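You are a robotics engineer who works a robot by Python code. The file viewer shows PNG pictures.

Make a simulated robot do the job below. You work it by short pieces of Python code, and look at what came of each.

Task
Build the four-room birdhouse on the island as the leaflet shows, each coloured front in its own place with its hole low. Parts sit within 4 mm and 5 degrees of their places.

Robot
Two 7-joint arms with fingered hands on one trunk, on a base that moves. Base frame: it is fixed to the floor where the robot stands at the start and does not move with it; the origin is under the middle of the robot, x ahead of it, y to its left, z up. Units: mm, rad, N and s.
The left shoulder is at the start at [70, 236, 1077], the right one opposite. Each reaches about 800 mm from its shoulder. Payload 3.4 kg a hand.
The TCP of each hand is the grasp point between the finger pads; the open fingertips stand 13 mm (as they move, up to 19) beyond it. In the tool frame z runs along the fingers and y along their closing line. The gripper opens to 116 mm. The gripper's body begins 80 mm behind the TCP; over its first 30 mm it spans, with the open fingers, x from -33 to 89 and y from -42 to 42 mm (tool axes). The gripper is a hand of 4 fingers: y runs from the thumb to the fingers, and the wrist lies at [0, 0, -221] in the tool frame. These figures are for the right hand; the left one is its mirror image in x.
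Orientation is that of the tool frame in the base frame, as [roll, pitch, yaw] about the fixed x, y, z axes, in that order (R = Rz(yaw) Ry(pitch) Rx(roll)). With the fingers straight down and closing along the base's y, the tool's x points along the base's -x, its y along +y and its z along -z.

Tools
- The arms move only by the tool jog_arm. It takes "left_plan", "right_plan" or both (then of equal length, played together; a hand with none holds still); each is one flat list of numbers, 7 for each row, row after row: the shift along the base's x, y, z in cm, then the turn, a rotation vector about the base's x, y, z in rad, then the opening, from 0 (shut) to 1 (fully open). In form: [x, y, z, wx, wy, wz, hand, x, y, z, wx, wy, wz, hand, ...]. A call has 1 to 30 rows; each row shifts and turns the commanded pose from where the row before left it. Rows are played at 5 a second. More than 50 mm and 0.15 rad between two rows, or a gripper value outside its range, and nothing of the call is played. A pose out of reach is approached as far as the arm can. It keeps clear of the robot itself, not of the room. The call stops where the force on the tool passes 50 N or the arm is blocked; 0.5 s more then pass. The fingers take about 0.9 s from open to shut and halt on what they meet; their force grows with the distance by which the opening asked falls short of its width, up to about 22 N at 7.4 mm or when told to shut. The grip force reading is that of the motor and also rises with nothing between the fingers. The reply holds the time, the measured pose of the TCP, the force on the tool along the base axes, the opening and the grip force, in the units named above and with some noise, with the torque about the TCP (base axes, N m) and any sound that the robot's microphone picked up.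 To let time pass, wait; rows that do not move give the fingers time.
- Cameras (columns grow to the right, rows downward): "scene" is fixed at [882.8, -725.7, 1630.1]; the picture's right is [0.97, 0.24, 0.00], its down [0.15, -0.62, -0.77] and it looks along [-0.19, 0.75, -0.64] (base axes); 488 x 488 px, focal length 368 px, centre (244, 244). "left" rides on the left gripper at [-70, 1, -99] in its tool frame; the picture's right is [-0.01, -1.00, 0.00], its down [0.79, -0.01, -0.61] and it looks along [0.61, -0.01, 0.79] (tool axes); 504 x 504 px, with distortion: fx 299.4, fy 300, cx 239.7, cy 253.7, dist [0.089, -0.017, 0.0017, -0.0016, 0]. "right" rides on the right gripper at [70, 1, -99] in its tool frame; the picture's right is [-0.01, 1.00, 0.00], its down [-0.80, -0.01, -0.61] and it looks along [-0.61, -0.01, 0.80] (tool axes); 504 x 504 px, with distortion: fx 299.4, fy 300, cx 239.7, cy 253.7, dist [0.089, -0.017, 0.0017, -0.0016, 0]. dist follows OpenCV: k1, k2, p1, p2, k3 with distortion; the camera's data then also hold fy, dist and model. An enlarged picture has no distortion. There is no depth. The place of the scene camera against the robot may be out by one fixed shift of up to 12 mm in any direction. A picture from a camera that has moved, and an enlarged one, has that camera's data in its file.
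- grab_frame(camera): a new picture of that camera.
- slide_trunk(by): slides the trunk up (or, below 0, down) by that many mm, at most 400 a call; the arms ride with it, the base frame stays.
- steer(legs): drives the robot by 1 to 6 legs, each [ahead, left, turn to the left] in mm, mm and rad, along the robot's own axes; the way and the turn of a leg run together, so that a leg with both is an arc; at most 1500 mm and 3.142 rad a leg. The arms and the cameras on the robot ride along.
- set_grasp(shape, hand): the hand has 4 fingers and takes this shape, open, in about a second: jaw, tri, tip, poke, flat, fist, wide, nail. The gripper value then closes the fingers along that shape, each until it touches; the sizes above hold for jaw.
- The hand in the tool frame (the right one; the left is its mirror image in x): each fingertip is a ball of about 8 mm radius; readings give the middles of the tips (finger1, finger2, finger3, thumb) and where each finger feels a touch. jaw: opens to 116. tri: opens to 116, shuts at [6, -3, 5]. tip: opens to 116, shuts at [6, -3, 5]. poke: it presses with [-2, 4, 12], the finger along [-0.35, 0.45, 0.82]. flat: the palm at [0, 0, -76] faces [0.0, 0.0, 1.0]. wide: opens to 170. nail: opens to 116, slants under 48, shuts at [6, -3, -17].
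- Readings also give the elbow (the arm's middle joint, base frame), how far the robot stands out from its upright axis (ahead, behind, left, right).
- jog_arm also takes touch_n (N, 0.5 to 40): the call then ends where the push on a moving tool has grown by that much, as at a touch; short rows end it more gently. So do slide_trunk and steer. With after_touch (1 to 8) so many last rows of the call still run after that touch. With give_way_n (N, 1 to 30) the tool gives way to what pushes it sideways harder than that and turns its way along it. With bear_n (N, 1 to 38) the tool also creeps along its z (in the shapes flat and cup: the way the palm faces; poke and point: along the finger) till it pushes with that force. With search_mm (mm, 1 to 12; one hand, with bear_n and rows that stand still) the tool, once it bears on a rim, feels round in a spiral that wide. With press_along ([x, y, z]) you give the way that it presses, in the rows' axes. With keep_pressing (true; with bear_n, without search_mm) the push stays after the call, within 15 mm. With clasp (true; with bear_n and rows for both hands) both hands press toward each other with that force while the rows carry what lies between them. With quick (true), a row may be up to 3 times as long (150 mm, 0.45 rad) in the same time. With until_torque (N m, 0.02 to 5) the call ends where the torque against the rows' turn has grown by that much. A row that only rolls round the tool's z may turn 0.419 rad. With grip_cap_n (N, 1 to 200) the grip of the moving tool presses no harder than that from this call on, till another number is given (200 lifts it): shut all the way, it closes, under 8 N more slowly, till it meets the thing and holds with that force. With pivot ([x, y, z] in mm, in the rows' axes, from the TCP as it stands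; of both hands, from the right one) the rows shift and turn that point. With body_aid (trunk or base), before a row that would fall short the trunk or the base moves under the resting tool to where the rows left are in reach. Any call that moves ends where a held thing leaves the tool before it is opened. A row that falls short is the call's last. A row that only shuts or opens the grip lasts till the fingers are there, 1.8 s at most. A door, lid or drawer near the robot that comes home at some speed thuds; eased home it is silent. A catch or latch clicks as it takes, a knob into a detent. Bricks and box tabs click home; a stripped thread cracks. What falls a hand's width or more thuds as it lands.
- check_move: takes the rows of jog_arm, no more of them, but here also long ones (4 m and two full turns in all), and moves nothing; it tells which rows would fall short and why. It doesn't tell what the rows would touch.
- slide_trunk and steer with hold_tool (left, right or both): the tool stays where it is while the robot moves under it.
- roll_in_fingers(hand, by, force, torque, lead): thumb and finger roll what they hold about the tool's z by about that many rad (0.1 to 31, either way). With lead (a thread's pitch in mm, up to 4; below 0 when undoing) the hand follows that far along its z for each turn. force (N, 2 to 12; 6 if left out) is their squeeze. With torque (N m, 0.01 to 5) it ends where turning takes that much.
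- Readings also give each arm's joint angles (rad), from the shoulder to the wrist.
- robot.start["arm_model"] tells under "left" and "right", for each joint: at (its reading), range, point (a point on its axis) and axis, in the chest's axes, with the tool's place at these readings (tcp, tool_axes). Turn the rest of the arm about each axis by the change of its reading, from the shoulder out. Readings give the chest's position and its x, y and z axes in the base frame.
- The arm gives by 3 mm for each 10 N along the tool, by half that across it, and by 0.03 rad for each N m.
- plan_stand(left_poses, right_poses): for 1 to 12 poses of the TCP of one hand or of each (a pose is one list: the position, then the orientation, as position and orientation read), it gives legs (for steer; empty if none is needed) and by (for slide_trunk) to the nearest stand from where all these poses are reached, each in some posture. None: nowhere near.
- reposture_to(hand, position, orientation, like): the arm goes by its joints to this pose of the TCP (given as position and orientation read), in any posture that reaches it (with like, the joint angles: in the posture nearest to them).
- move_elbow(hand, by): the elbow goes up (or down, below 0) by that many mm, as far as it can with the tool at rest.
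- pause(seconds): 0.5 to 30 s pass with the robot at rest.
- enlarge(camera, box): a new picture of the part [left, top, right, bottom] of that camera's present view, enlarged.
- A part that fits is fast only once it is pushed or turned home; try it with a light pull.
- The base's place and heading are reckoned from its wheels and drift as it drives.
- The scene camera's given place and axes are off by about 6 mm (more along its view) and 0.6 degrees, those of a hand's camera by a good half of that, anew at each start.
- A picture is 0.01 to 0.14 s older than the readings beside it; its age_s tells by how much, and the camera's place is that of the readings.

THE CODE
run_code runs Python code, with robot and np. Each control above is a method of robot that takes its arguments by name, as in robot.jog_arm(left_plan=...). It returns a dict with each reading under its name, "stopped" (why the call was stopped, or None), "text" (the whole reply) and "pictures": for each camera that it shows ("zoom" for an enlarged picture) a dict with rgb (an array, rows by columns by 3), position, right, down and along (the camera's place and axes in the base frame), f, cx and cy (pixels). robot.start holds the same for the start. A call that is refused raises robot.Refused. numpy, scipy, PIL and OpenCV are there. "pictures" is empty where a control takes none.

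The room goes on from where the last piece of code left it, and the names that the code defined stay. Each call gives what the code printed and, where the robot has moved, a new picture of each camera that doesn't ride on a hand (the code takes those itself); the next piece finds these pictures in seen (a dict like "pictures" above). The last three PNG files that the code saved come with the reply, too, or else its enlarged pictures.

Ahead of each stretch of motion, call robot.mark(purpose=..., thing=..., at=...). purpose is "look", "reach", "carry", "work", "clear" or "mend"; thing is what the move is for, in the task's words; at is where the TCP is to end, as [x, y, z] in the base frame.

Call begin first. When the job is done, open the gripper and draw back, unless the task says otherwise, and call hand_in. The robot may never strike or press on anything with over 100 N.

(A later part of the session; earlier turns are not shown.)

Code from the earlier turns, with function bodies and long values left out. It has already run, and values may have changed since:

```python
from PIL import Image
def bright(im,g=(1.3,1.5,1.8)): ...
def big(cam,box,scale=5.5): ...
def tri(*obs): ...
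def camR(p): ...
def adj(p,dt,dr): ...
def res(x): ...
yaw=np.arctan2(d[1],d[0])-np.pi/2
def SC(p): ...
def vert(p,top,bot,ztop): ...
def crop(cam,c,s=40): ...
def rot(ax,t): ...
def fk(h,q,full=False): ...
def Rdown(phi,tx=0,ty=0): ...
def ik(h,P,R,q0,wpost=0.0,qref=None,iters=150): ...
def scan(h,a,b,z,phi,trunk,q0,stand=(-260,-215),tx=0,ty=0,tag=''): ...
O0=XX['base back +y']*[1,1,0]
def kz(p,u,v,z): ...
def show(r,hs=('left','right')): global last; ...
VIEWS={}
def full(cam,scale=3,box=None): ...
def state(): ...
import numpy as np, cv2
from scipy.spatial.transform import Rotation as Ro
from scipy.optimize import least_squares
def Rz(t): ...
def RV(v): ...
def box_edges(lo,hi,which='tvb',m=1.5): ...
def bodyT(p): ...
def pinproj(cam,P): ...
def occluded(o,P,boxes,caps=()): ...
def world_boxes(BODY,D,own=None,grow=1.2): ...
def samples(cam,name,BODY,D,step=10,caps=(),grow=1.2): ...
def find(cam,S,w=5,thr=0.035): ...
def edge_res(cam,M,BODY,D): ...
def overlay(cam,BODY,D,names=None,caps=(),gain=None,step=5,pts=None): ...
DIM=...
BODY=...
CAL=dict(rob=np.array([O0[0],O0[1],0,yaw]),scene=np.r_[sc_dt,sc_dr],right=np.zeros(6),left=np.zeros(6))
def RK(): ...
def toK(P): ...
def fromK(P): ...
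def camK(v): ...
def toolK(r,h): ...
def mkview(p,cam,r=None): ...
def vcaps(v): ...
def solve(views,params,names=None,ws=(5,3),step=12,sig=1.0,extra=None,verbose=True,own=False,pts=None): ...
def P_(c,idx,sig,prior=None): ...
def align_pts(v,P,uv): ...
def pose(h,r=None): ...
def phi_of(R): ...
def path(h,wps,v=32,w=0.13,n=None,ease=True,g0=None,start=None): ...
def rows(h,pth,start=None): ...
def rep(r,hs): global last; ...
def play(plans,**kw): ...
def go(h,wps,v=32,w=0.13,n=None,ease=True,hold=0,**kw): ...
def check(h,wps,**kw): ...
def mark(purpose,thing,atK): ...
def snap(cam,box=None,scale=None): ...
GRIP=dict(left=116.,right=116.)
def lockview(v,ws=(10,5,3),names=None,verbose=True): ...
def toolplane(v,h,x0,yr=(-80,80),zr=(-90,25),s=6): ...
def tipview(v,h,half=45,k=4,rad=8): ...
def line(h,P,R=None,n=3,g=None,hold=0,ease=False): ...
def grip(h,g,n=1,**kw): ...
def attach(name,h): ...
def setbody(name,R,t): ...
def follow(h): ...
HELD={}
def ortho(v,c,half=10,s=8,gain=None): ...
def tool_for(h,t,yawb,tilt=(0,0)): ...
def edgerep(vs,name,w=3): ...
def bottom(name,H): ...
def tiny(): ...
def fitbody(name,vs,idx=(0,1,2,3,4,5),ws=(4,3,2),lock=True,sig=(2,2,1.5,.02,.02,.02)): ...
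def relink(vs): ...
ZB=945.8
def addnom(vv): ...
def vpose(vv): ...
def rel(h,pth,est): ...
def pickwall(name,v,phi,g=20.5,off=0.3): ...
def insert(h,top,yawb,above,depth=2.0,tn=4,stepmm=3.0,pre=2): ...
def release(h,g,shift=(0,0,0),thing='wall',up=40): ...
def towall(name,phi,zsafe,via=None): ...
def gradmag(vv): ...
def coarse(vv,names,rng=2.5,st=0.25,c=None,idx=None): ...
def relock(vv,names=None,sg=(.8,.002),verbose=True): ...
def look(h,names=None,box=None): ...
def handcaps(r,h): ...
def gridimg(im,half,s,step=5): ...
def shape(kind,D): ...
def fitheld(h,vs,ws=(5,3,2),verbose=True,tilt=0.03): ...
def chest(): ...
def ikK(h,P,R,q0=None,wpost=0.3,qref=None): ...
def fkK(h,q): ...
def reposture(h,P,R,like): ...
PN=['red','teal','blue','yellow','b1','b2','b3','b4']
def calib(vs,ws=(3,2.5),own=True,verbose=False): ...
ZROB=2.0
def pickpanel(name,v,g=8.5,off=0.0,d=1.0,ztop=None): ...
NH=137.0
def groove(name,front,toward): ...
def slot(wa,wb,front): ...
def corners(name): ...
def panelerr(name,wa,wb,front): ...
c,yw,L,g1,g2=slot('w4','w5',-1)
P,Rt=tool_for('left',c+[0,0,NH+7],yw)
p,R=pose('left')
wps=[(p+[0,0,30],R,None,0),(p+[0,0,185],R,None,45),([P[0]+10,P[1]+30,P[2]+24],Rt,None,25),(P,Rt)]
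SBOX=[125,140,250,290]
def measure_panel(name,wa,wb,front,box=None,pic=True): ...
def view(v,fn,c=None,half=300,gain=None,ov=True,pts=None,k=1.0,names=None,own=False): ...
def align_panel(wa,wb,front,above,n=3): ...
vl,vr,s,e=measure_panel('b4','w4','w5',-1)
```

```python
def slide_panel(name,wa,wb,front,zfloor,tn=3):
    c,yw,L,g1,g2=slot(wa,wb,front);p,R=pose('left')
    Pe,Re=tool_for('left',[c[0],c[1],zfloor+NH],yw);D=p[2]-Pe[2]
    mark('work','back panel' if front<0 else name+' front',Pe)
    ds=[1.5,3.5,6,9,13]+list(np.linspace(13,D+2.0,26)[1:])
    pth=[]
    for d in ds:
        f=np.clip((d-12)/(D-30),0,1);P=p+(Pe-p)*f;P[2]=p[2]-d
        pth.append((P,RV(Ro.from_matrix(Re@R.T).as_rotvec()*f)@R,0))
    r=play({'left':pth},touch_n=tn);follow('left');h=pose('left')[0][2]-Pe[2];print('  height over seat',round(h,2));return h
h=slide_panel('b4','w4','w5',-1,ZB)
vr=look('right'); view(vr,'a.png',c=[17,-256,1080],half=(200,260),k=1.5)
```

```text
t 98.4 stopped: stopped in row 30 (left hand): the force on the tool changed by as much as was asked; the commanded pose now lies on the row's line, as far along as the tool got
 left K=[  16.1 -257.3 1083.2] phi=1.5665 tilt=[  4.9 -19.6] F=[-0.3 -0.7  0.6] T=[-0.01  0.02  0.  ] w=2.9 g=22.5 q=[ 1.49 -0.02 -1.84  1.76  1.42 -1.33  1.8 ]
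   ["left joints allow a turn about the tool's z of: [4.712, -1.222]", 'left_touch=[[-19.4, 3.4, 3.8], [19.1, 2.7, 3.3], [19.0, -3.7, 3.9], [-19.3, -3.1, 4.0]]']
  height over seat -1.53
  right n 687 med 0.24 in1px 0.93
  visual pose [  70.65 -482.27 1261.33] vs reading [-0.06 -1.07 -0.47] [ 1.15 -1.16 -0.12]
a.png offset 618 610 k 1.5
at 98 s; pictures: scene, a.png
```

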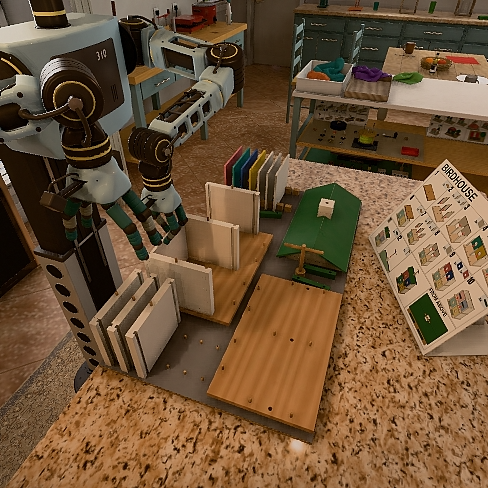

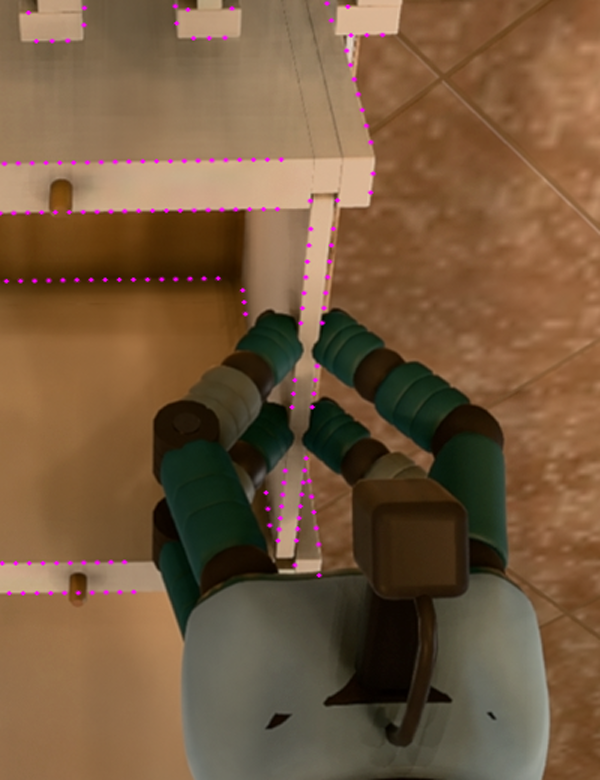

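```python
def seat_panel(name,wa,wb,front,zfloor):
    c,yw,L,g1,g2=slot(wa,wb,front);BODY[name]['p'][:]=[c[0],c[1],zfloor+NH,0,0,yw]
def topanel(name,zsafe,g=8.5):
    pw=np.array(BODY[name]['p'][:3]);Rw=Rdown(BODY[name]['p'][5]);p,R=pose('left');g0=GRIP['left']
    pth=path('left',[([p[0],p[1],max(zsafe,p[2]+45)],R,g0,22),([pw[0],pw[1]-20,max(zsafe,pw[2]+60)],Rw,g0,30),(pw+[0,0,20],Rw,g0)],v=38,w=0.14)
    N=len(pth);pth=[(a,b,g0 if i<N-6 else g) for i,(a,b,_) in enumerate(pth)]
    mark('reach','back panel' if name[0]=='b' and name!='blue' else name+' front',pw)
    return pth
release('left',16,thing='back panel'); seat_panel('b4','w4','w5',-1,ZB)
r=play({'left':topanel('b3',1135)}); print(r['left_fingertips'])
vl=look('left'); vr=look('right'); s=snap('scene',[130,140,300,345])
for n in ('w4','w5','w6'): fitbody(n,[s,vr],lock=False,sig=(1,1,.5,.005,.005,.01))
fitbody('b4',[s,vr],lock=False,sig=(1,1,2,.005,.005,.01))
fitbody('b3',[s,vl],lock=False,idx=(0,4,5),sig=(2,1,2,.005,.02,.01))
view(vl,'a.png',k=0.5)
```

```text
t 99.8 stopped: None
 left K=[  16.5 -257.2 1082.8] phi=1.5665 tilt=[  4.9 -19.6] F=[ 0.3  0.8 -0.1] T=[ 0.02  0.   -0.01] w=18.2 g=0.0 q=[ 1.49 -0.02 -1.85  1.76  1.42 -1.33  1.8 ]
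   ["left joints allow a turn about the tool's z of: [4.712, -1.222]", 'left_mean force=[-0.01, 0.12, 0.09]']
t 104.9 stopped: None
 left K=[ 169.4  219.6 1086. ] phi=1.5815 tilt=[ 6.  -0.5] F=[0.5 0.9 0.4] T=[-0.01 -0.01  0.01] w=8.6 g=0.0 q=[ 1.59  1.22 -1.92  1.66  1.54 -1.24  0.45]
   ["left joints allow a turn about the tool's z of: [3.316, -2.443]"]
[[-19.6, 12.0, 4.8], [18.9, 11.6, 4.6], [18.3, -12.2, 4.8], [-19.6, -11.8, 3.6]]
  left n 290 med 0.28 in1px 0.91
  visual pose [ 170.08  219.97 1086.49] vs reading [0.68 0.42 0.48] [-0.46  0.53  0.28]
  right n 779 med 0.22 in1px 0.95
  visual pose [  70.42 -480.59 1262.05] vs reading [-0.24 -0.8   0.15] [ 1.75 -0.22 -0.14]
  scene n 180 med 0.12 in1px 0.99
  right n 137 med 0.13 in1px 0.97
w4 [   85.18  -337.83  1085.89     2.55     0.41 -3136.27] +- [0.14 0.2  0.24 1.46 1.86 2.01]
  scene n 263 med 0.18 in1px 0.99
  right n 181 med 0.22 in1px 0.97
w5 [  85.45 -174.85 1086.02    5.28    0.56 3142.79] +- [0.12 0.24 0.19 1.73 1.49 2.28]
  scene n 269 med 0.11 in1px 1.0
  right n 173 med 0.28 in1px 1.0
w6 [  84.62  -11.56 1086.08    3.31    1.38    7.09] +- [0.13 0.32 0.21 3.2  1.78 2.71]
  scene n 67 med 0.11 in1px 0.99
  right n 70 med 0.12 in1px 1.0
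b4 [  17.67 -256.73 1083.73    0.13   -0.5  1569.36] +- [0.15 1.   0.3  4.09 2.58 2.65]
  scene n 101 med 0.35 in1px 0.97
  left n 147 med 0.25 in1px 0.96
b3 [ 167.51  220.54 1064.29    0.     -1.84 1579.6 ] +- [0.04 0.64 0.63]
at 105 s; pictures: scene, a.png
```

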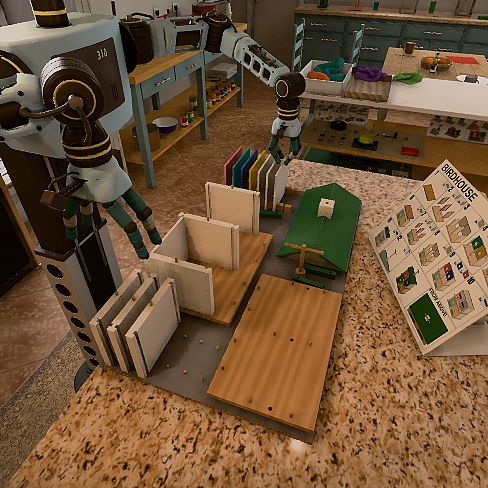

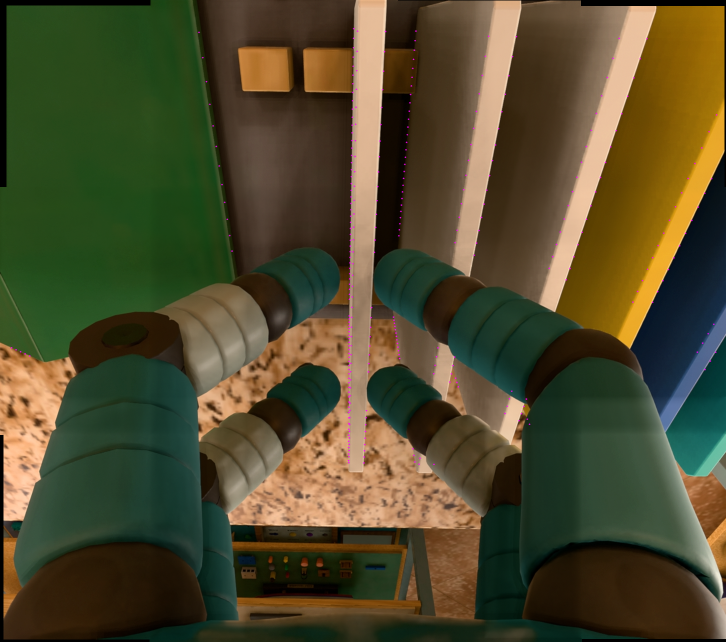

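```python
NH=138.0; DIM['nH']=138.0
def carry_panel(name,wa,wb,front,zclear,above=6):
    c,yw,L,g1,g2=slot(wa,wb,front);P,Rt=tool_for('left',c+[0,0,NH+above],yw);p,R=pose('left')
    wps=[(p+[0,0,30],R,None,0),([p[0],p[1],max(zclear+NH+28,p[2]+185)],R,None,45),([P[0],P[1]+25,P[2]+24],Rt,None,22),(P,Rt)]
    mark('carry','back panel' if front<0 else name+' front',P-[0,0,NH+above+2])
    r=go('left',wps,v=32,hold=1);follow('left');return r
if pickpanel('b3',vl,off=0.2,ztop=1064.2):
    carry_panel('b3','w5','w6',-1,1086)
    SBOX=[140,110,270,260]
    vl,vr,s,e=measure_panel('b3','w5','w6',-1)
```

```text
correction [-2.37  0.57]
t 106.6 stopped: None
 left K=[ 167.5  220.7 1064.5] phi=1.5835 tilt=[-1.  -2.6] F=[-0.2  0.6 -0.4] T=[ 0.03 -0.03  0.05] w=8.6 g=0.2 q=[ 1.54  1.21 -1.92  1.64  1.53 -1.18  0.45]
   ["left joints allow a turn about the tool's z of: [3.316, -2.443]"]
t 107.8 stopped: None
 left K=[ 166.7  221.1 1063.2] phi=1.5835 tilt=[-0.9 -4.6] F=[0.4 0.4 0.3] T=[ 0.04 -0.01 -0.03] w=4.0 g=21.7 q=[ 1.54  1.2  -1.93  1.64  1.53 -1.18  0.45]
   ["left joints allow a turn about the tool's z of: [3.316, -2.443]", 'left_mean force=[0.23, 0.38, 0.8]', 'left_touch=[[-19.5, 3.4, 2.9], [18.9, 3.3, 3.8], [19.6, -3.2, 4.5], [-18.7, -3.2, 2.9]]']
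  tips [[-19.1, 7.8, 3.4], [18.7, 7.9, 4.2], [19.3, -7.7, 3.1], [-18.8, -7.7, 2.3]]
t 113.0 stopped: None
 left K=[  15.4  -93.8 1230.4] phi=1.5735 tilt=[-4.  -1.6] F=[ 0.2  0.  -0.1] T=[-0.    0.02  0.02] w=4.7 g=21.8 q=[ 1.86  0.65 -1.69  2.31  1.78 -1.46  1.63]
   ["left joints allow a turn about the tool's z of: [4.538, -1.396]", 'left_touch=[[-19.0, 3.4, 3.7], [18.7, 3.2, 3.6], [18.8, -3.1, 3.6], [-19.7, -3.8, 3.2]]']
  left n 63 med 0.27 in1px 0.87
  right n 68 med 0.21 in1px 0.99
  scene n 142 med 0.22 in1px 1.0
b3 pose [  16.27  -93.01 1231.09   -0.22   18.08 1576.77] change [ 0.84  0.77  0.19  2.81 16.92  7.17] +- [0.04 0.35 0.25 3.78 1.11 0.71]
  corner minus groove: -b end [-3.21  1.09  7.04]  +b end [-3.34 -0.19  6.93]  span 156.89
at 113 s; pictures: scene, a.png
```

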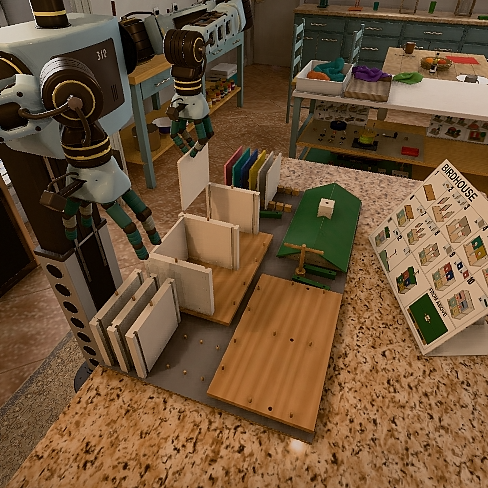

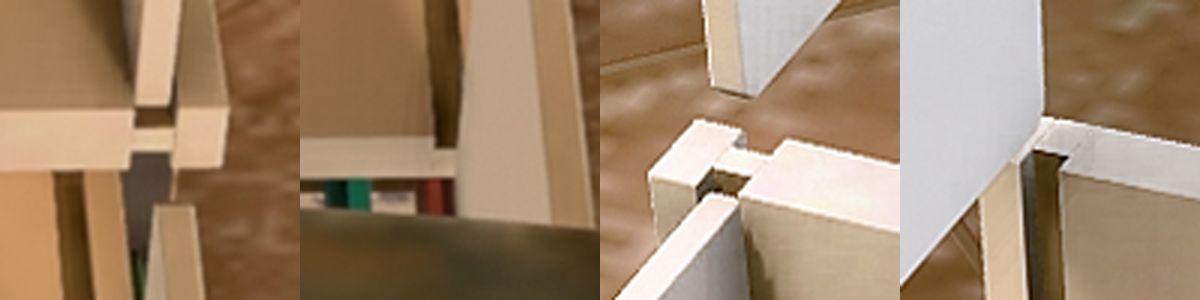

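```python
def good(e,tol=0.36): return abs(e[0][0])<tol and abs(e[1][0])<tol and e[0][1]>-0.5 and e[1][1]<0.5
def fit_in(name,wa,wb,front,zfloor,tries=2):
    for i in range(tries):
        align_panel(wa,wb,front,2.5,n=3 if i==0 else 2)
        vl,vr,s,e=measure_panel(name,wa,wb,front)
        if good(e): return slide_panel(name,wa,wb,front,zfloor)
    return None
h=fit_in('b3','w5','w6',-1,ZB)
```

```text
t 114.1 stopped: None
 left K=[  16.   -94.7 1227.1] phi=1.5715 tilt=[ -5.  -15.6] F=[0.1 0.1 0.1] T=[-0.04 -0.02 -0.01] w=4.7 g=21.3 q=[ 1.87  0.65 -1.71  2.33  1.76 -1.44  1.64]
   ["left joints allow a turn about the tool's z of: [4.538, -1.396]", 'left_touch=[[-19.1, 3.3, 4.0], [18.9, 2.5, 4.2], [19.1, -2.6, 4.2], [-18.6, -2.9, 3.4]]']
  left n 62 med 0.23 in1px 0.98
  right n 72 med 0.27 in1px 0.97
  scene n 142 med 0.21 in1px 1.0
b3 pose [  16.62  -93.71 1226.86   -1.11    3.82 1577.73] change [-0.24  0.24 -0.93  0.06 -0.26  2.91] +- [0.04 0.34 0.25 3.74 1.12 0.65]
  corner minus groove: -b end [-0.81  0.27  2.88]  +b end [-1.09 -1.01  2.62]  span 156.89
t 114.8 stopped: None
 left K=[  17.7  -95.  1225.8] phi=1.5705 tilt=[ -5.  -15.6] F=[ 0.2 -0.4  0.3] T=[-0.    0.01 -0.01] w=4.7 g=21.5 q=[ 1.87  0.65 -1.71  2.32  1.76 -1.44  1.64]
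   ["left joints allow a turn about the tool's z of: [4.538, -1.396]", 'left_touch=[[-18.4, 3.8, 4.2], [18.9, 2.5, 3.7], [19.1, -2.9, 4.3], [-19.2, -2.8, 2.3]]']
  left n 62 med 0.22 in1px 0.98
  right n 73 med 0.26 in1px 0.99
  scene n 145 med 0.16 in1px 1.0
b3 pose [  17.44  -93.36 1226.23   -2.34    3.83 1577.55] change [-0.83  0.67  0.66 -1.24  0.01  0.82] +- [0.04 0.34 0.23 3.69 1.09 0.65]
  corner minus groove: -b end [-0.01  0.45  2.33]  +b end [-0.26 -0.83  1.88]  span 156.89
t 121.9 stopped: stopped in row 30 (left hand): the force on the tool changed by as much as was asked; the commanded pose now lies on the row's line, as far along as the tool got
 left K=[  18.4  -93.7 1082.7] phi=1.5745 tilt=[ -0.9 -23.6] F=[0.1 0.6 1.7] T=[-0.02  0.03  0.03] w=4.0 g=22.2 q=[ 1.62  0.56 -2.    2.25  1.31 -1.23  1.72]
   ["left joints allow a turn about the tool's z of: [4.712, -1.396]", 'left_touch=[[-18.8, 3.1, 2.4], [18.8, 2.6, 4.1], [18.9, -3.2, 4.2], [-19.0, -3.0, 3.6]]']
  height over seat -0.67
at 122 s; pictures: scene, a.png
```

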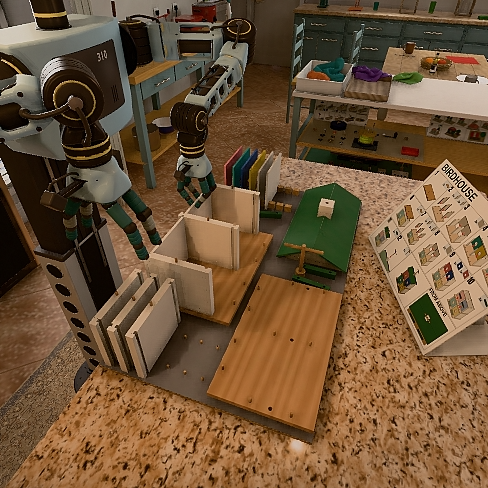

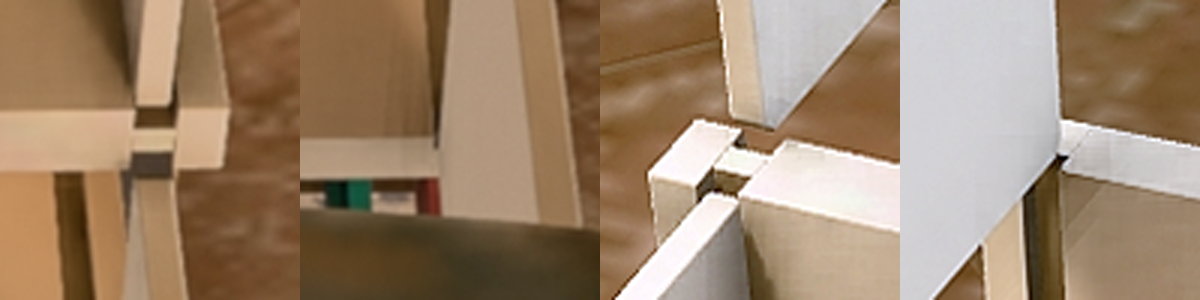

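```python
def face(v,name,side,s=2.2,body=None,gain=None):
    cam=camK(v);R,t=bodyT((body or v['body'])[name]['p']);xs=np.arange(-85,85,1/s);zs=np.arange(5,-145,-1/s);X,Z=np.meshgrid(xs,zs)
    P=np.c_[X.ravel(),np.full(X.size,-3*side),Z.ravel()]@R.T+t;uv=pinproj(cam,P)[0].astype(np.float32)-.5
    im=cv2.remap(v['rgb'],uv[:,0].reshape(X.shape),uv[:,1].reshape(X.shape),cv2.INTER_CUBIC)
    im=np.clip(im*np.array(gain or 2.2),0,255).astype(np.uint8)
    for z in (0,69,138): cv2.line(im,(0,int((z+5)*s)),(im.shape[1],int((z+5)*s)),(255,255,255),1)
    cv2.line(im,(int(85*s),0),(int(85*s),im.shape[0]),(255,255,255),1);return im
Image.fromarray(np.vstack([np.hstack([face(VIEWS['s1'],n,1,gain=(2.6,3,3.6)) for n in PN[:4]]),np.hstack([face(VIEWS['l1'],n,1,gain=1.6) for n in PN[:4]])])).save('a.png')
```

```text
at 122 s; pictures: a.png
```

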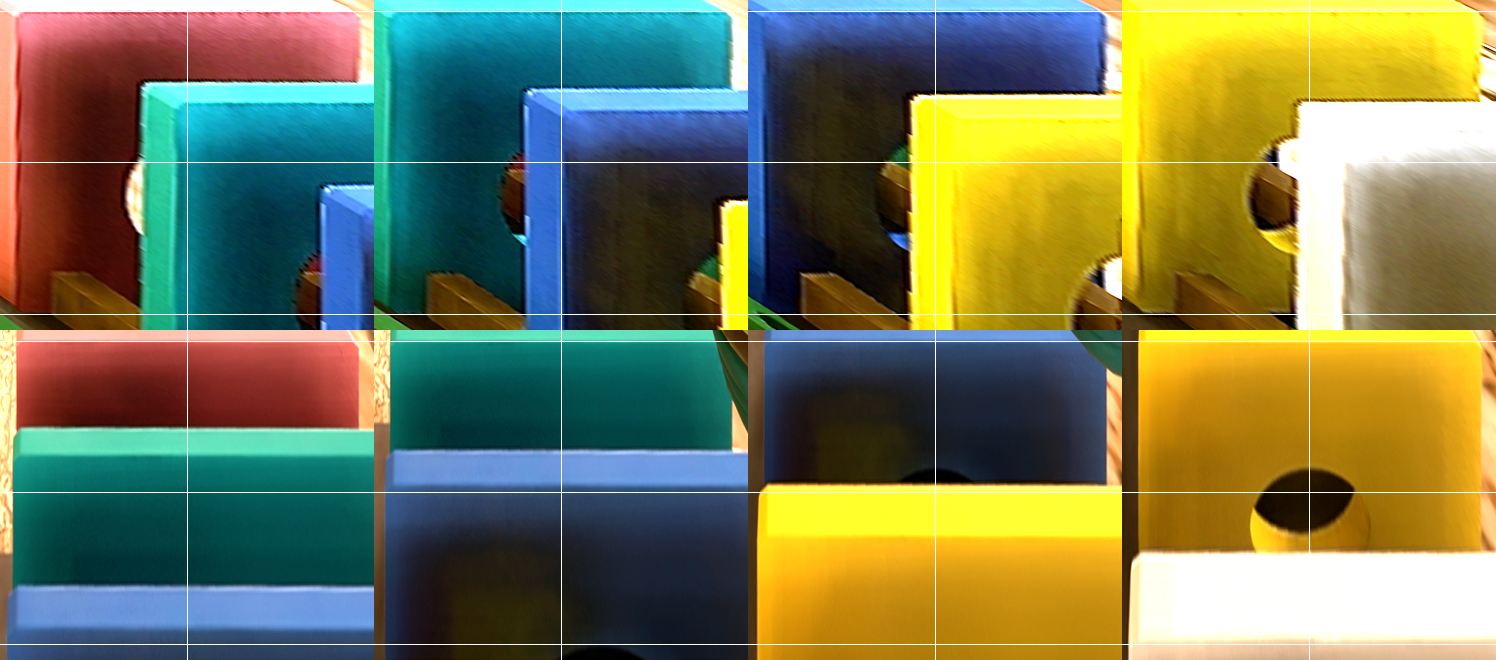

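```python
release('left',16,thing='back panel'); seat_panel('b3','w5','w6',-1,ZB)
r=play({'left':topanel('teal',1135)}); print(r['left_fingertips'])
vl=look('left'); vr=look('right'); s=snap('scene',[130,140,300,345])
def refit_house(walls,panels,vs):
    for n in walls: fitbody(n,vs,lock=False,sig=(1,1,.5,.005,.005,.01))
    for n in panels: fitbody(n,vs,lock=False,sig=(1,.5,2,.005,.005,.01))
refit_house(('w4','w5','w6'),('b3',),[s,vr])
fitbody('teal',[s,vl],lock=False,idx=(0,4,5),sig=(2,1,2,.005,.02,.01))
view(vl,'a.png',k=0.5)
```

```text
t 123.2 stopped: None
 left K=[  16.4  -92.7 1082.9] phi=1.5745 tilt=[ -0.9 -23.6] F=[-0.1  0.9 -0.3] T=[ 0.03 -0.02 -0.01] w=15.9 g=0.1 q=[ 1.62  0.56 -2.    2.25  1.31 -1.23  1.72]
   ["left joints allow a turn about the tool's z of: [4.712, -1.396]", 'left_mean force=[0.03, 0.26, 0.81]']
t 127.0 stopped: None
 left K=[  25.4  219.9 1082. ] phi=1.5815 tilt=[ 1.  -0.6] F=[-0.5 -0.2 -0.2] T=[ 0.01 -0.03 -0.01] w=8.0 g=0.1 q=[ 1.69  1.73 -2.05  2.22  1.32 -1.29  0.54]
   ["left joints allow a turn about the tool's z of: [3.491, -2.443]"]
[[-19.8, 11.6, 5.8], [18.5, 12.1, 5.1], [19.1, -12.2, 3.3], [-18.3, -11.7, 5.2]]
  left n 343 med 0.68 in1px 0.74
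  visual pose [  25.93  220.88 1084.15] vs reading [0.57 1.03 2.15] [ 2.24  1.03 -0.77]
  right n 764 med 0.22 in1px 0.94
  visual pose [  70.11 -480.28 1262.  ] vs reading [ 0.2  -0.91  0.8 ] [ 1.45 -0.35  0.28]
  scene n 178 med 0.1 in1px 1.0
  right n 136 med 0.13 in1px 0.99
w4 [   85.14  -337.77  1085.84     2.22     0.34 -3135.98] +- [0.14 0.2  0.24 1.45 1.86 2.02]
  scene n 234 med 0.2 in1px 0.99
  right n 182 med 0.2 in1px 0.96
w5 [  85.36 -174.75 1085.95    5.69    0.3  3143.24] +- [0.12 0.29 0.23 1.77 1.65 3.03]
  scene n 220 med 0.12 in1px 1.0
  right n 123 med 0.26 in1px 0.94
w6 [  84.9   -11.34 1085.97    3.5     1.33    5.55] +- [0.14 0.35 0.22 3.27 1.92 3.49]
  scene n 54 med 0.06 in1px 1.0
  right n 40 med 0.08 in1px 0.97
b3 [  17.11  -93.49 1083.46    0.23   -0.06 1572.51] +- [0.23 0.5  0.42 4.45 4.99 3.54]
  scene n 42 med 0.17 in1px 0.95
  left n 148 med 0.45 in1px 0.86
teal [  24.79  220.26 1064.14    0.     -0.82 1581.42] +- [0.04 0.7  0.69]
at 127 s; pictures: scene, a.png
```

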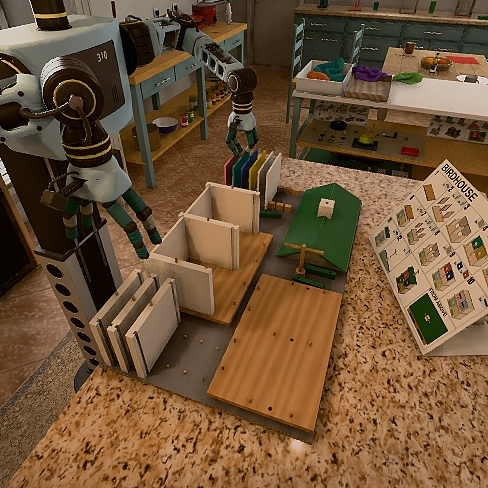

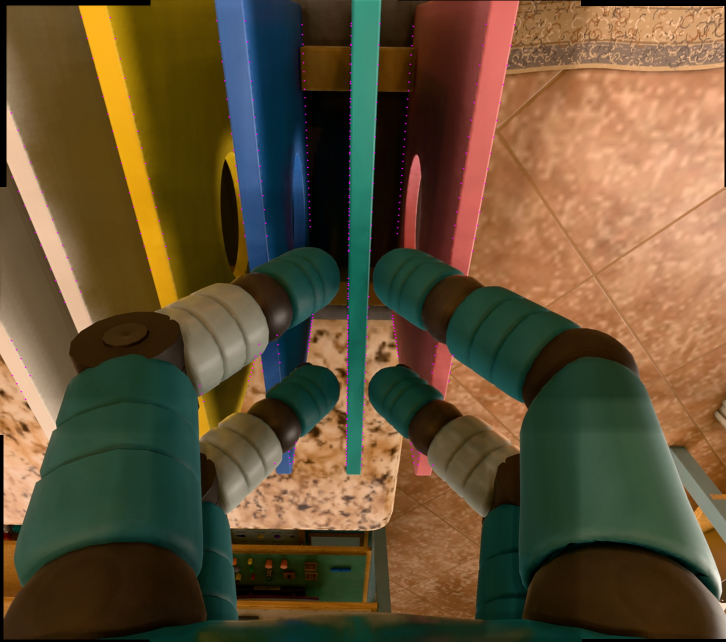

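```python
def carry_panel(name,wa,wb,front,zclear,above=5,pre=0.017):
    n_,Rr,tr=HELD['left'];HELD['left']=(n_,pose('left')[1].T@RV([0,pre,0])@pose('left')[1]@Rr,tr)
    c,yw,L,g1,g2=slot(wa,wb,front);P,Rt=tool_for('left',c+[0,0,NH+above],yw);p,R=pose('left')
    wps=[(p+[0,0,30],R,None,0),([p[0],p[1],max(zclear+NH+28,p[2]+185)],R,None,35),([P[0],P[1]+25,P[2]+25],Rt,None,22),(P,Rt)]
    mark('carry','back panel' if front<0 else name+' front',P-[0,0,NH+above+2])
    r=go('left',wps,v=32,hold=1);follow('left');return r
relock(vl,sg=(1.5,.003)); print(vpose(vl)[0])
if pickpanel('teal',vl,off=0.0,d=1.0,ztop=1064.1):
    carry_panel('teal','w4','w5',1,1086)
    SBOX=[170,150,280,310]
    vl,vr,s,e=measure_panel('teal','w4','w5',1)
    view(s,'b.png')
```

```text
left n 341 med 0.63 in1px 0.73
[  25.91  220.77 1084.14]
correction [-1.13 -0.5 ]
t 128.6 stopped: None
 left K=[  24.   219.4 1066.4] phi=1.5795 tilt=[ 1.  -0.6] F=[ 0.7  0.4 -0.1] T=[-0.01 -0.01  0.  ] w=8.0 g=0.0 q=[ 1.65  1.7  -2.08  2.2   1.29 -1.23  0.55]
   ["left joints allow a turn about the tool's z of: [3.491, -2.443]"]
t 129.5 stopped: None
 left K=[  24.3  219.5 1063.8] phi=1.5795 tilt=[ 1.  -0.6] F=[-0.3 -0.2  0.3] T=[ 0.04 -0.05 -0.05] w=1.7 g=21.9 q=[ 1.65  1.7  -2.09  2.2   1.29 -1.22  0.56]
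   ["left joints allow a turn about the tool's z of: [3.491, -2.443]", 'left_mean force=[0.19, -0.04, 0.73]', 'left_touch=[[-19.7, 2.5, 3.7], [19.4, 3.6, 3.7], [19.1, -3.0, 4.0], [-18.8, -3.2, 3.6]]']
  tips [[-19.0, 7.6, 3.0], [19.3, 8.2, 3.9], [19.1, -8.1, 3.8], [-18.6, -7.4, 3.6]]
t 135.7 stopped: None
 left K=[ 153.2 -256.3 1227.7] phi=1.5645 tilt=[ -0.1 -16.6] F=[ 0.3 -0.6 -0.3] T=[0.01 0.01 0.  ] w=2.5 g=22.1 q=[ 1.78 -0.03 -1.7   1.33  1.79 -1.49  1.32]
   ["left joints allow a turn about the tool's z of: [4.189, -1.745]", 'left_touch=[[-19.0, 4.4, 3.7], [18.8, 2.7, 3.7], [19.0, -3.9, 4.3], [-19.1, -1.7, 4.0]]']
  left n 53 med 1.09 in1px 0.43
  right n 157 med 0.49 in1px 0.8
  scene n 164 med 0.54 in1px 0.74
teal pose [ 153.72 -254.71 1229.46   -6.48    5.92 1573.32] change [ 0.55  1.55  1.26 -5.62  5.73  6.92] +- [0.05 0.25 0.19 3.01 0.76 0.68]
  corner minus groove: -b end [-0.02  0.98  6.15]  +b end [-0.66 -0.16  5.05]  span 156.75
at 136 s; pictures: scene, a.png, b.png
```

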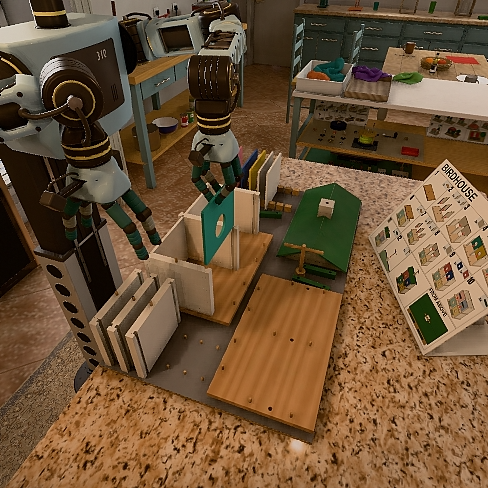

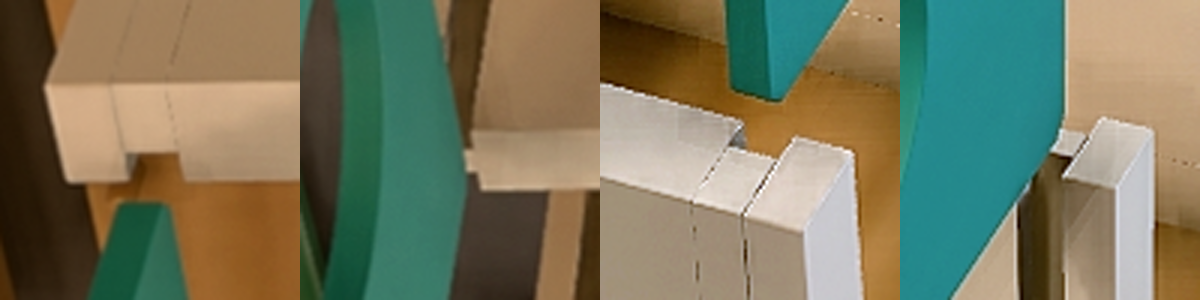

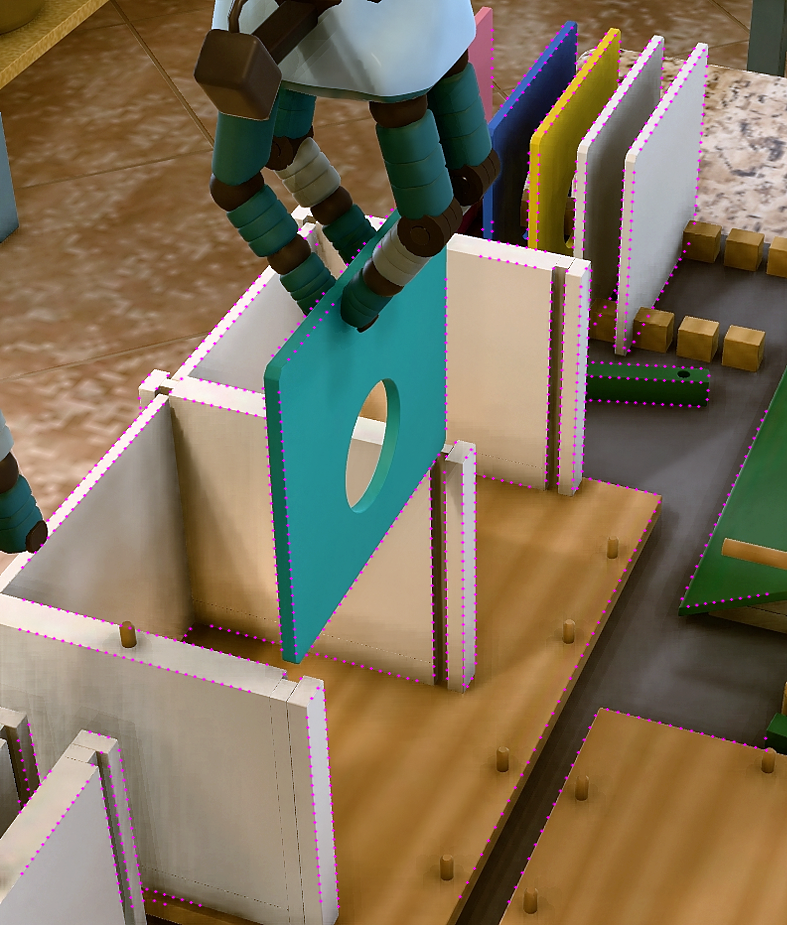

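```python
edgerep([vl,vr,s],'teal'); print(vl['n'],vr['n'],vpose(vl)[0]-pose('left')[0])
b0=list(BODY['teal']['p'])
for vs in ([vr,s],):
    fitbody('teal',vs,lock=False); panelerr('teal','w4','w5',1); edgerep([vl,vr,s],'teal',5)
print(shape('panel',DIM)[0])
view(vl,'a.png',k=0.6); view(vr,'b.png',c=[153,-256,1120],half=(200,260),k=1.5)
```

```text
left {0: (22, 0.16), 1: (33, 0.0), 7: (1, 0.21)}
right {0: (10, -0.01), 1: (9, -0.09), 3: (32, -0.23), 4: (40, 0.12), 5: (40, -0.26), 7: (26, -0.14)}
scene {0: (10, -0.16), 1: (22, -0.66), 2: (35, 0.33), 4: (38, 0.1), 5: (38, -0.26), 6: (23, 0.13)}
[-0.05 -0.73 -0.24 -0.   -0.    0.  ] [ 0.47 -0.37 -0.83 -0.   -0.   -0.  ] [ 0.09 -0.44  0.27]
  right n 156 med 0.63 in1px 0.81
  scene n 167 med 0.5 in1px 0.93
teal [ 154.07 -254.75 1229.38   -5.58    9.21 1572.47] +- [0.1  0.24 0.18 2.94 1.1  0.93]
  corner minus groove: -b end [-0.19  1.06  6.  ]  +b end [-0.69 -0.08  5.04]  span 156.75
left {0: (21, 0.49), 1: (29, 0.33), 7: (3, 0.59)}
right {0: (8, 0.15), 1: (9, 0.12), 3: (32, -0.38), 4: (40, 0.28), 5: (40, -0.21), 7: (26, -0.06)}
scene {0: (10, 0.18), 1: (23, -0.34), 2: (35, 0.29), 4: (38, 0.16), 5: (38, -0.21), 6: (23, 0.16)}
[((np.float64(-71.80606956569805), np.float64(-3.0351734680572955), 0), (np.float64(71.80606956569805), np.float64(-3.0351734680572955), 0)), ((np.float64(-71.80606956569805), np.float64(3.0351734680572955), 0), (np.float64(71.80606956569805), np.float64(3.0351734680572955), 0)), ((np.float64(-71.80606956569805), np.float64(-3.0351734680572955), -138.0), (np.float64(71.80606956569805), np.float64(-3.0351734680572955), -138.0)), ((np.float64(-71.80606956569805), np.float64(3.0351734680572955), -138.0), (np.float64(71.80606956569805), np.float64(3.0351734680572955), -138.0)), ((np.float64(-77.80606956569805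), np.float64(-3.0351734680572955), -132.0), (np.float64(-77.80606956569805), np.float64(-3.0351734680572955), -6)), ((np.float64(-77.80606956569805), np.float64(3.0351734680572955), -132.0), (np.float64(-77.80606956569805), np.float64(3.0351734680572955), -6)), ((np.float64(77.80606956569805), np.float64(-3.0351734680572955), -132.0), (np.float64(77.80606956569805), np.float64(-3.0351734680572955), -6)), ((np.float64(77.80606956569805), np.float64(3.0351734680572955), -132.0), (np.float64(77.80606956569805), np.float64(3.0351734680572955), -6))]
b.png offset 297 683 k 1.5
at 136 s; pictures: a.png, b.png
```

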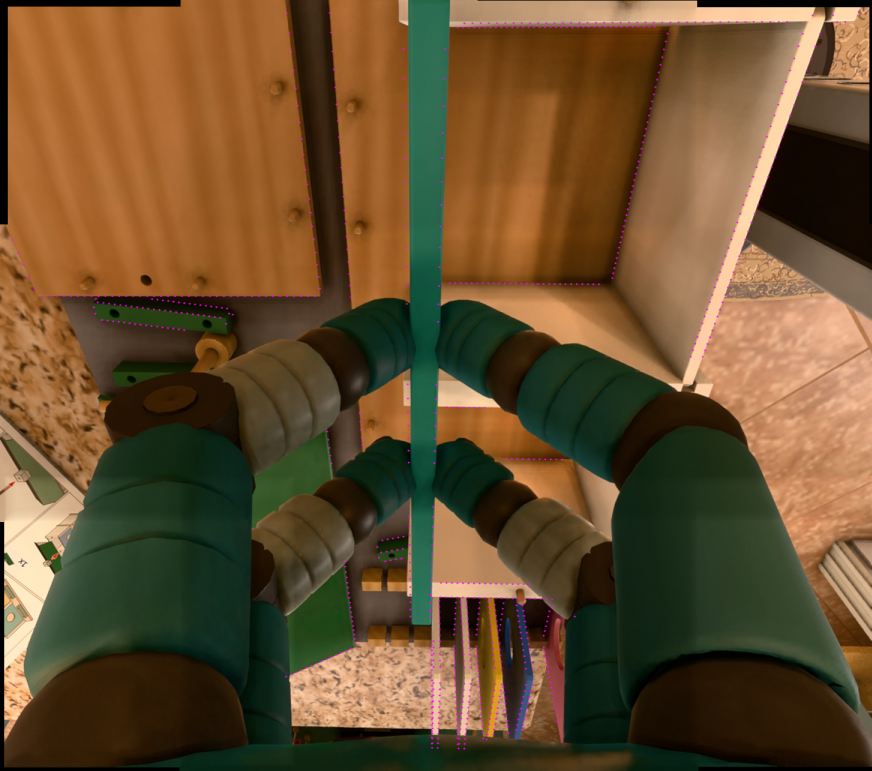

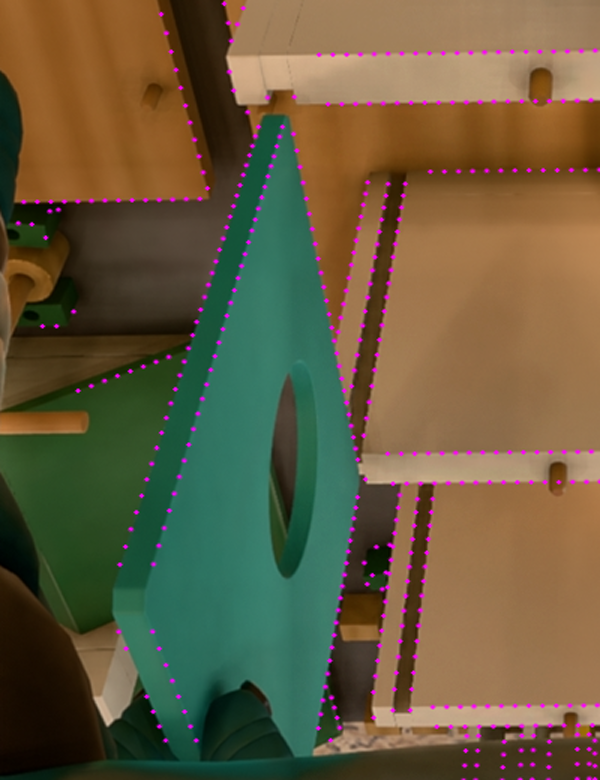

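```python
fitheld('left',[vl,vr,s],verbose=False)
h=fit_in('teal','w4','w5',1,ZB)
```

```text
teal pose [ 153.7  -254.73 1229.55   -6.02    5.7  1573.21] change [-0.37  0.03  0.17 -0.44 -3.51  0.75] +- [0.05 0.25 0.19 3.01 0.74 0.68]
t 136.7 stopped: None
 left K=[ 153.1 -257.  1226.1] phi=1.5645 tilt=[  6.8 -25.6] F=[-0.2  0.3 -0.3] T=[ 0.01  0.02 -0.01] w=2.5 g=21.7 q=[ 1.78 -0.04 -1.7   1.33  1.78 -1.48  1.32]
   ["left joints allow a turn about the tool's z of: [4.189, -1.745]", 'left_touch=[[-18.6, 2.9, 4.1], [19.2, 2.3, 3.6], [18.9, -3.1, 4.0], [-18.6, -2.5, 3.9]]']
  left n 52 med 0.97 in1px 0.5
  right n 158 med 0.42 in1px 0.84
  scene n 157 med 0.51 in1px 0.78
teal pose [ 153.68 -255.96 1226.48   -0.01   -4.19 1572.  ] change [ 0.03 -0.51 -1.49 -0.93 -0.85 -1.17] +- [0.05 0.25 0.19 2.96 0.73 0.68]
  corner minus groove: -b end [1.23 0.62 2.66]  +b end [ 0.81 -0.52  2.57]  span 156.75
t 137.4 stopped: None
 left K=[ 153.1 -256.9 1226. ] phi=1.5645 tilt=[  4.9 -20.6] F=[-0.1 -0.5 -0.7] T=[ 0.02 -0.03 -0.03] w=2.5 g=21.8 q=[ 1.78 -0.04 -1.7   1.33  1.78 -1.48  1.32]
   ["left joints allow a turn about the tool's z of: [4.189, -1.745]", 'left_touch=[[-19.0, 3.3, 3.6], [18.7, 3.2, 4.0], [19.0, -1.9, 4.0], [-19.1, -3.0, 4.4]]']
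  left n 51 med 1.1 in1px 0.45
  right n 158 med 0.55 in1px 0.85
  scene n 163 med 0.53 in1px 0.77
teal pose [ 153.73 -255.8  1226.12   -0.1    -3.58 1571.85] change [ 0.06  0.06 -0.26  1.88 -4.39 -0.18] +- [0.05 0.25 0.19 2.99 0.75 0.68]
  corner minus groove: -b end [1.19 0.77 2.31]  +b end [ 0.78 -0.37  2.2 ]  span 156.75
at 137 s; pictures: scene, a.png
```

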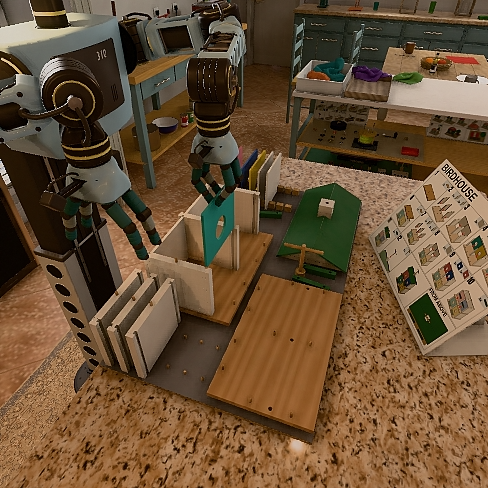

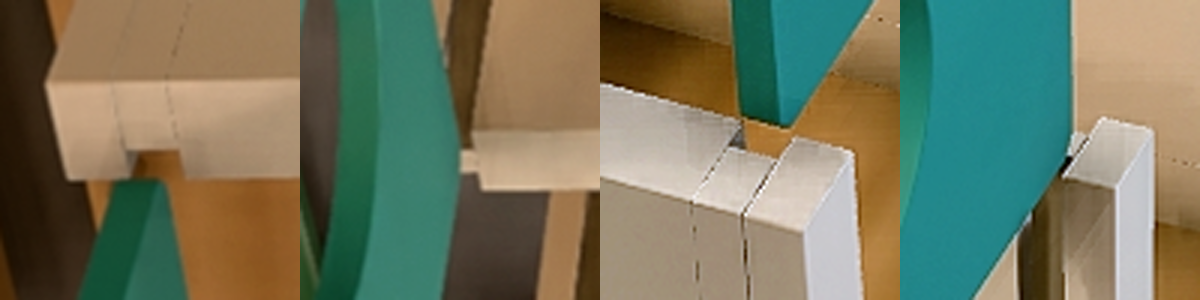

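```python
def nudge(e,above=2.3):
    p,R=pose('left');d=-(e[0]+e[1])/2;d[2]+=above
    dy=(e[1][0]-e[0][0])/155.   # +b end too far in +a -> turn positive
    Rn=RV([0,0,dy if abs(dy)>0.0015 else 0])@R
    print('  nudge',d,round(dy*1000,1));play({'left':[(p+d,Rn,0)]*2})
    name=HELD['left'][0]
    for i in range(3): BODY[name]['p'][i]+=d[i]
e=panelerr('teal','w4','w5',1); nudge(e)
vl,vr,s,e=measure_panel('teal','w4','w5',1)
if good(e): slide_panel('teal','w4','w5',1,ZB)
```

```text
corner minus groove: -b end [1.19 0.77 2.31]  +b end [ 0.78 -0.37  2.2 ]  span 156.75
  nudge [-0.98 -0.2   0.05] -2.6
t 137.9 stopped: None
 left K=[ 152.1 -257.4 1225.8] phi=1.5555 tilt=[  3.7 -20.7] F=[ 0.2  0.3 -1.3] T=[-0.02  0.02  0.01] w=2.5 g=21.6 q=[ 1.78 -0.04 -1.7   1.33  1.78 -1.49  1.32]
   ["left joints allow a turn about the tool's z of: [4.189, -1.745]", 'left_touch=[[-19.4, 3.1, 4.3], [19.1, 3.0, 4.1], [18.9, -2.8, 3.3], [-18.8, -2.8, 3.9]]']
  left n 39 med 0.79 in1px 0.54
  right n 157 med 0.57 in1px 0.83
  scene n 165 med 0.51 in1px 0.85
teal pose [ 152.86 -255.83 1226.15    0.1    -1.54 1564.58] change [ 0.12  0.17 -0.02  0.2   2.04 -7.28] +- [0.05 0.24 0.19 2.96 0.81 0.69]
  corner minus groove: -b end [-0.53  0.76  2.32]  +b end [ 0.2  -0.38  2.24]  span 156.75
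at 138 s; pictures: scene, a.png
```

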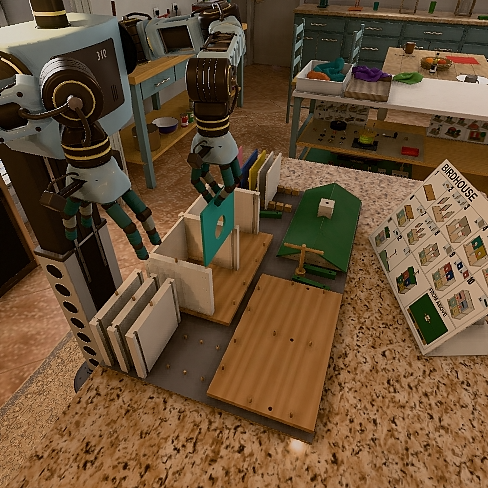

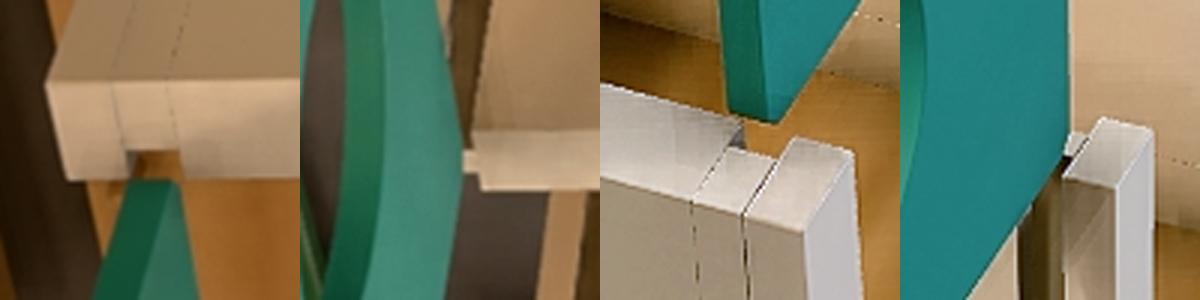

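```python
def slide_panel(name,wa,wb,front,zfloor,tn=3,e=None):
    c,yw,L,g1,g2=slot(wa,wb,front);p,R=pose('left')
    Pe,Re=tool_for('left',[c[0],c[1],zfloor+NH],yw);D=p[2]-Pe[2]
    mark('work','back panel' if front<0 else name+' front',Pe)
    p1=p.copy()
    if e is not None: p1[:2]-=((e[0]+e[1])/2)[:2]
    ds=[1.0,3,5.5,9,13]+list(np.linspace(13,D+2.0,26)[1:])
    pth=[]
    for d in ds:
        f=np.clip((d-12)/(D-30),0,1);P=p1+(Pe-p1)*f;P[2]=p[2]-d
        pth.append((P,RV(Ro.from_matrix(Re@R.T).as_rotvec()*f)@R,0))
    r=play({'left':pth},touch_n=tn);follow('left');h=pose('left')[0][2]-Pe[2];print('  height over seat',round(h,2));return h
h=slide_panel('teal','w4','w5',1,ZB,e=e); tiny()
```

```text
t 139.4 stopped: stopped in row 5 (left hand): the force on the tool changed by as much as was asked; the commanded pose now lies on the row's line, as far along as the tool got
 left K=[ 151.9 -257.6 1222.3] phi=1.5545 tilt=[  0.7 -20.6] F=[0.5 0.4 1.5] T=[-0.06 -0.02 -0.02] w=2.9 g=21.8 q=[ 1.77 -0.03 -1.7   1.33  1.77 -1.48  1.32]
   ["left joints allow a turn about the tool's z of: [4.189, -1.745]", 'left_touch=[[-19.4, 2.8, 3.8], [19.1, 3.8, 4.1], [18.3, -2.6, 4.6], [-18.8, -3.9, 4.1]]']
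  height over seat 138.85
at 139 s; pictures: scene, none.png
```

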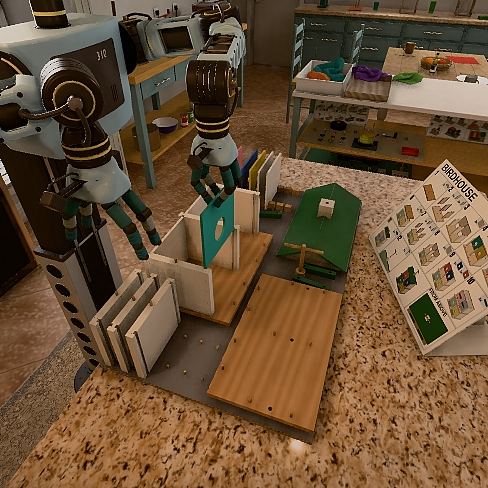

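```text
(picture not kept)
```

```python
vl,vr,s,e=measure_panel('teal','w4','w5',1)
for n in ('w4','w5'): fitbody(n,[s,vr],lock=False,sig=(1,1,.5,.005,.005,.01))
e=panelerr('teal','w4','w5',1)
```

```text
left n 52 med 1.08 in1px 0.46
  right n 157 med 0.57 in1px 0.85
  scene n 167 med 0.55 in1px 0.85
teal pose [ 152.68 -256.36 1222.68  -16.     -4.86 1558.46] change [ -0.01  -0.3    0.04 -13.1   -3.37  -5.12] +- [0.04 0.25 0.19 2.99 0.74 0.67]
  corner minus groove: -b end [-0.74 -1.97  0.12]  +b end [ 0.95 -3.14 -2.46]  span 156.75
  scene n 138 med 0.19 in1px 1.0
  right n 133 med 0.15 in1px 0.98
w4 [   85.14  -339.21  1085.73    11.72     0.43 -3135.53] +- [0.15 0.24 0.29 1.68 2.16 2.51]
  scene n 183 med 0.28 in1px 0.99
  right n 164 med 0.23 in1px 0.96
w5 [  85.48 -173.93 1085.97   -1.45    0.99 3150.28] +- [0.15 0.3  0.23 1.98 1.8  2.91]
  corner minus groove: -b end [-0.74 -0.56  0.19]  +b end [ 0.81 -4.44 -2.45]  span 159.46
at 139 s; pictures: a.png
```

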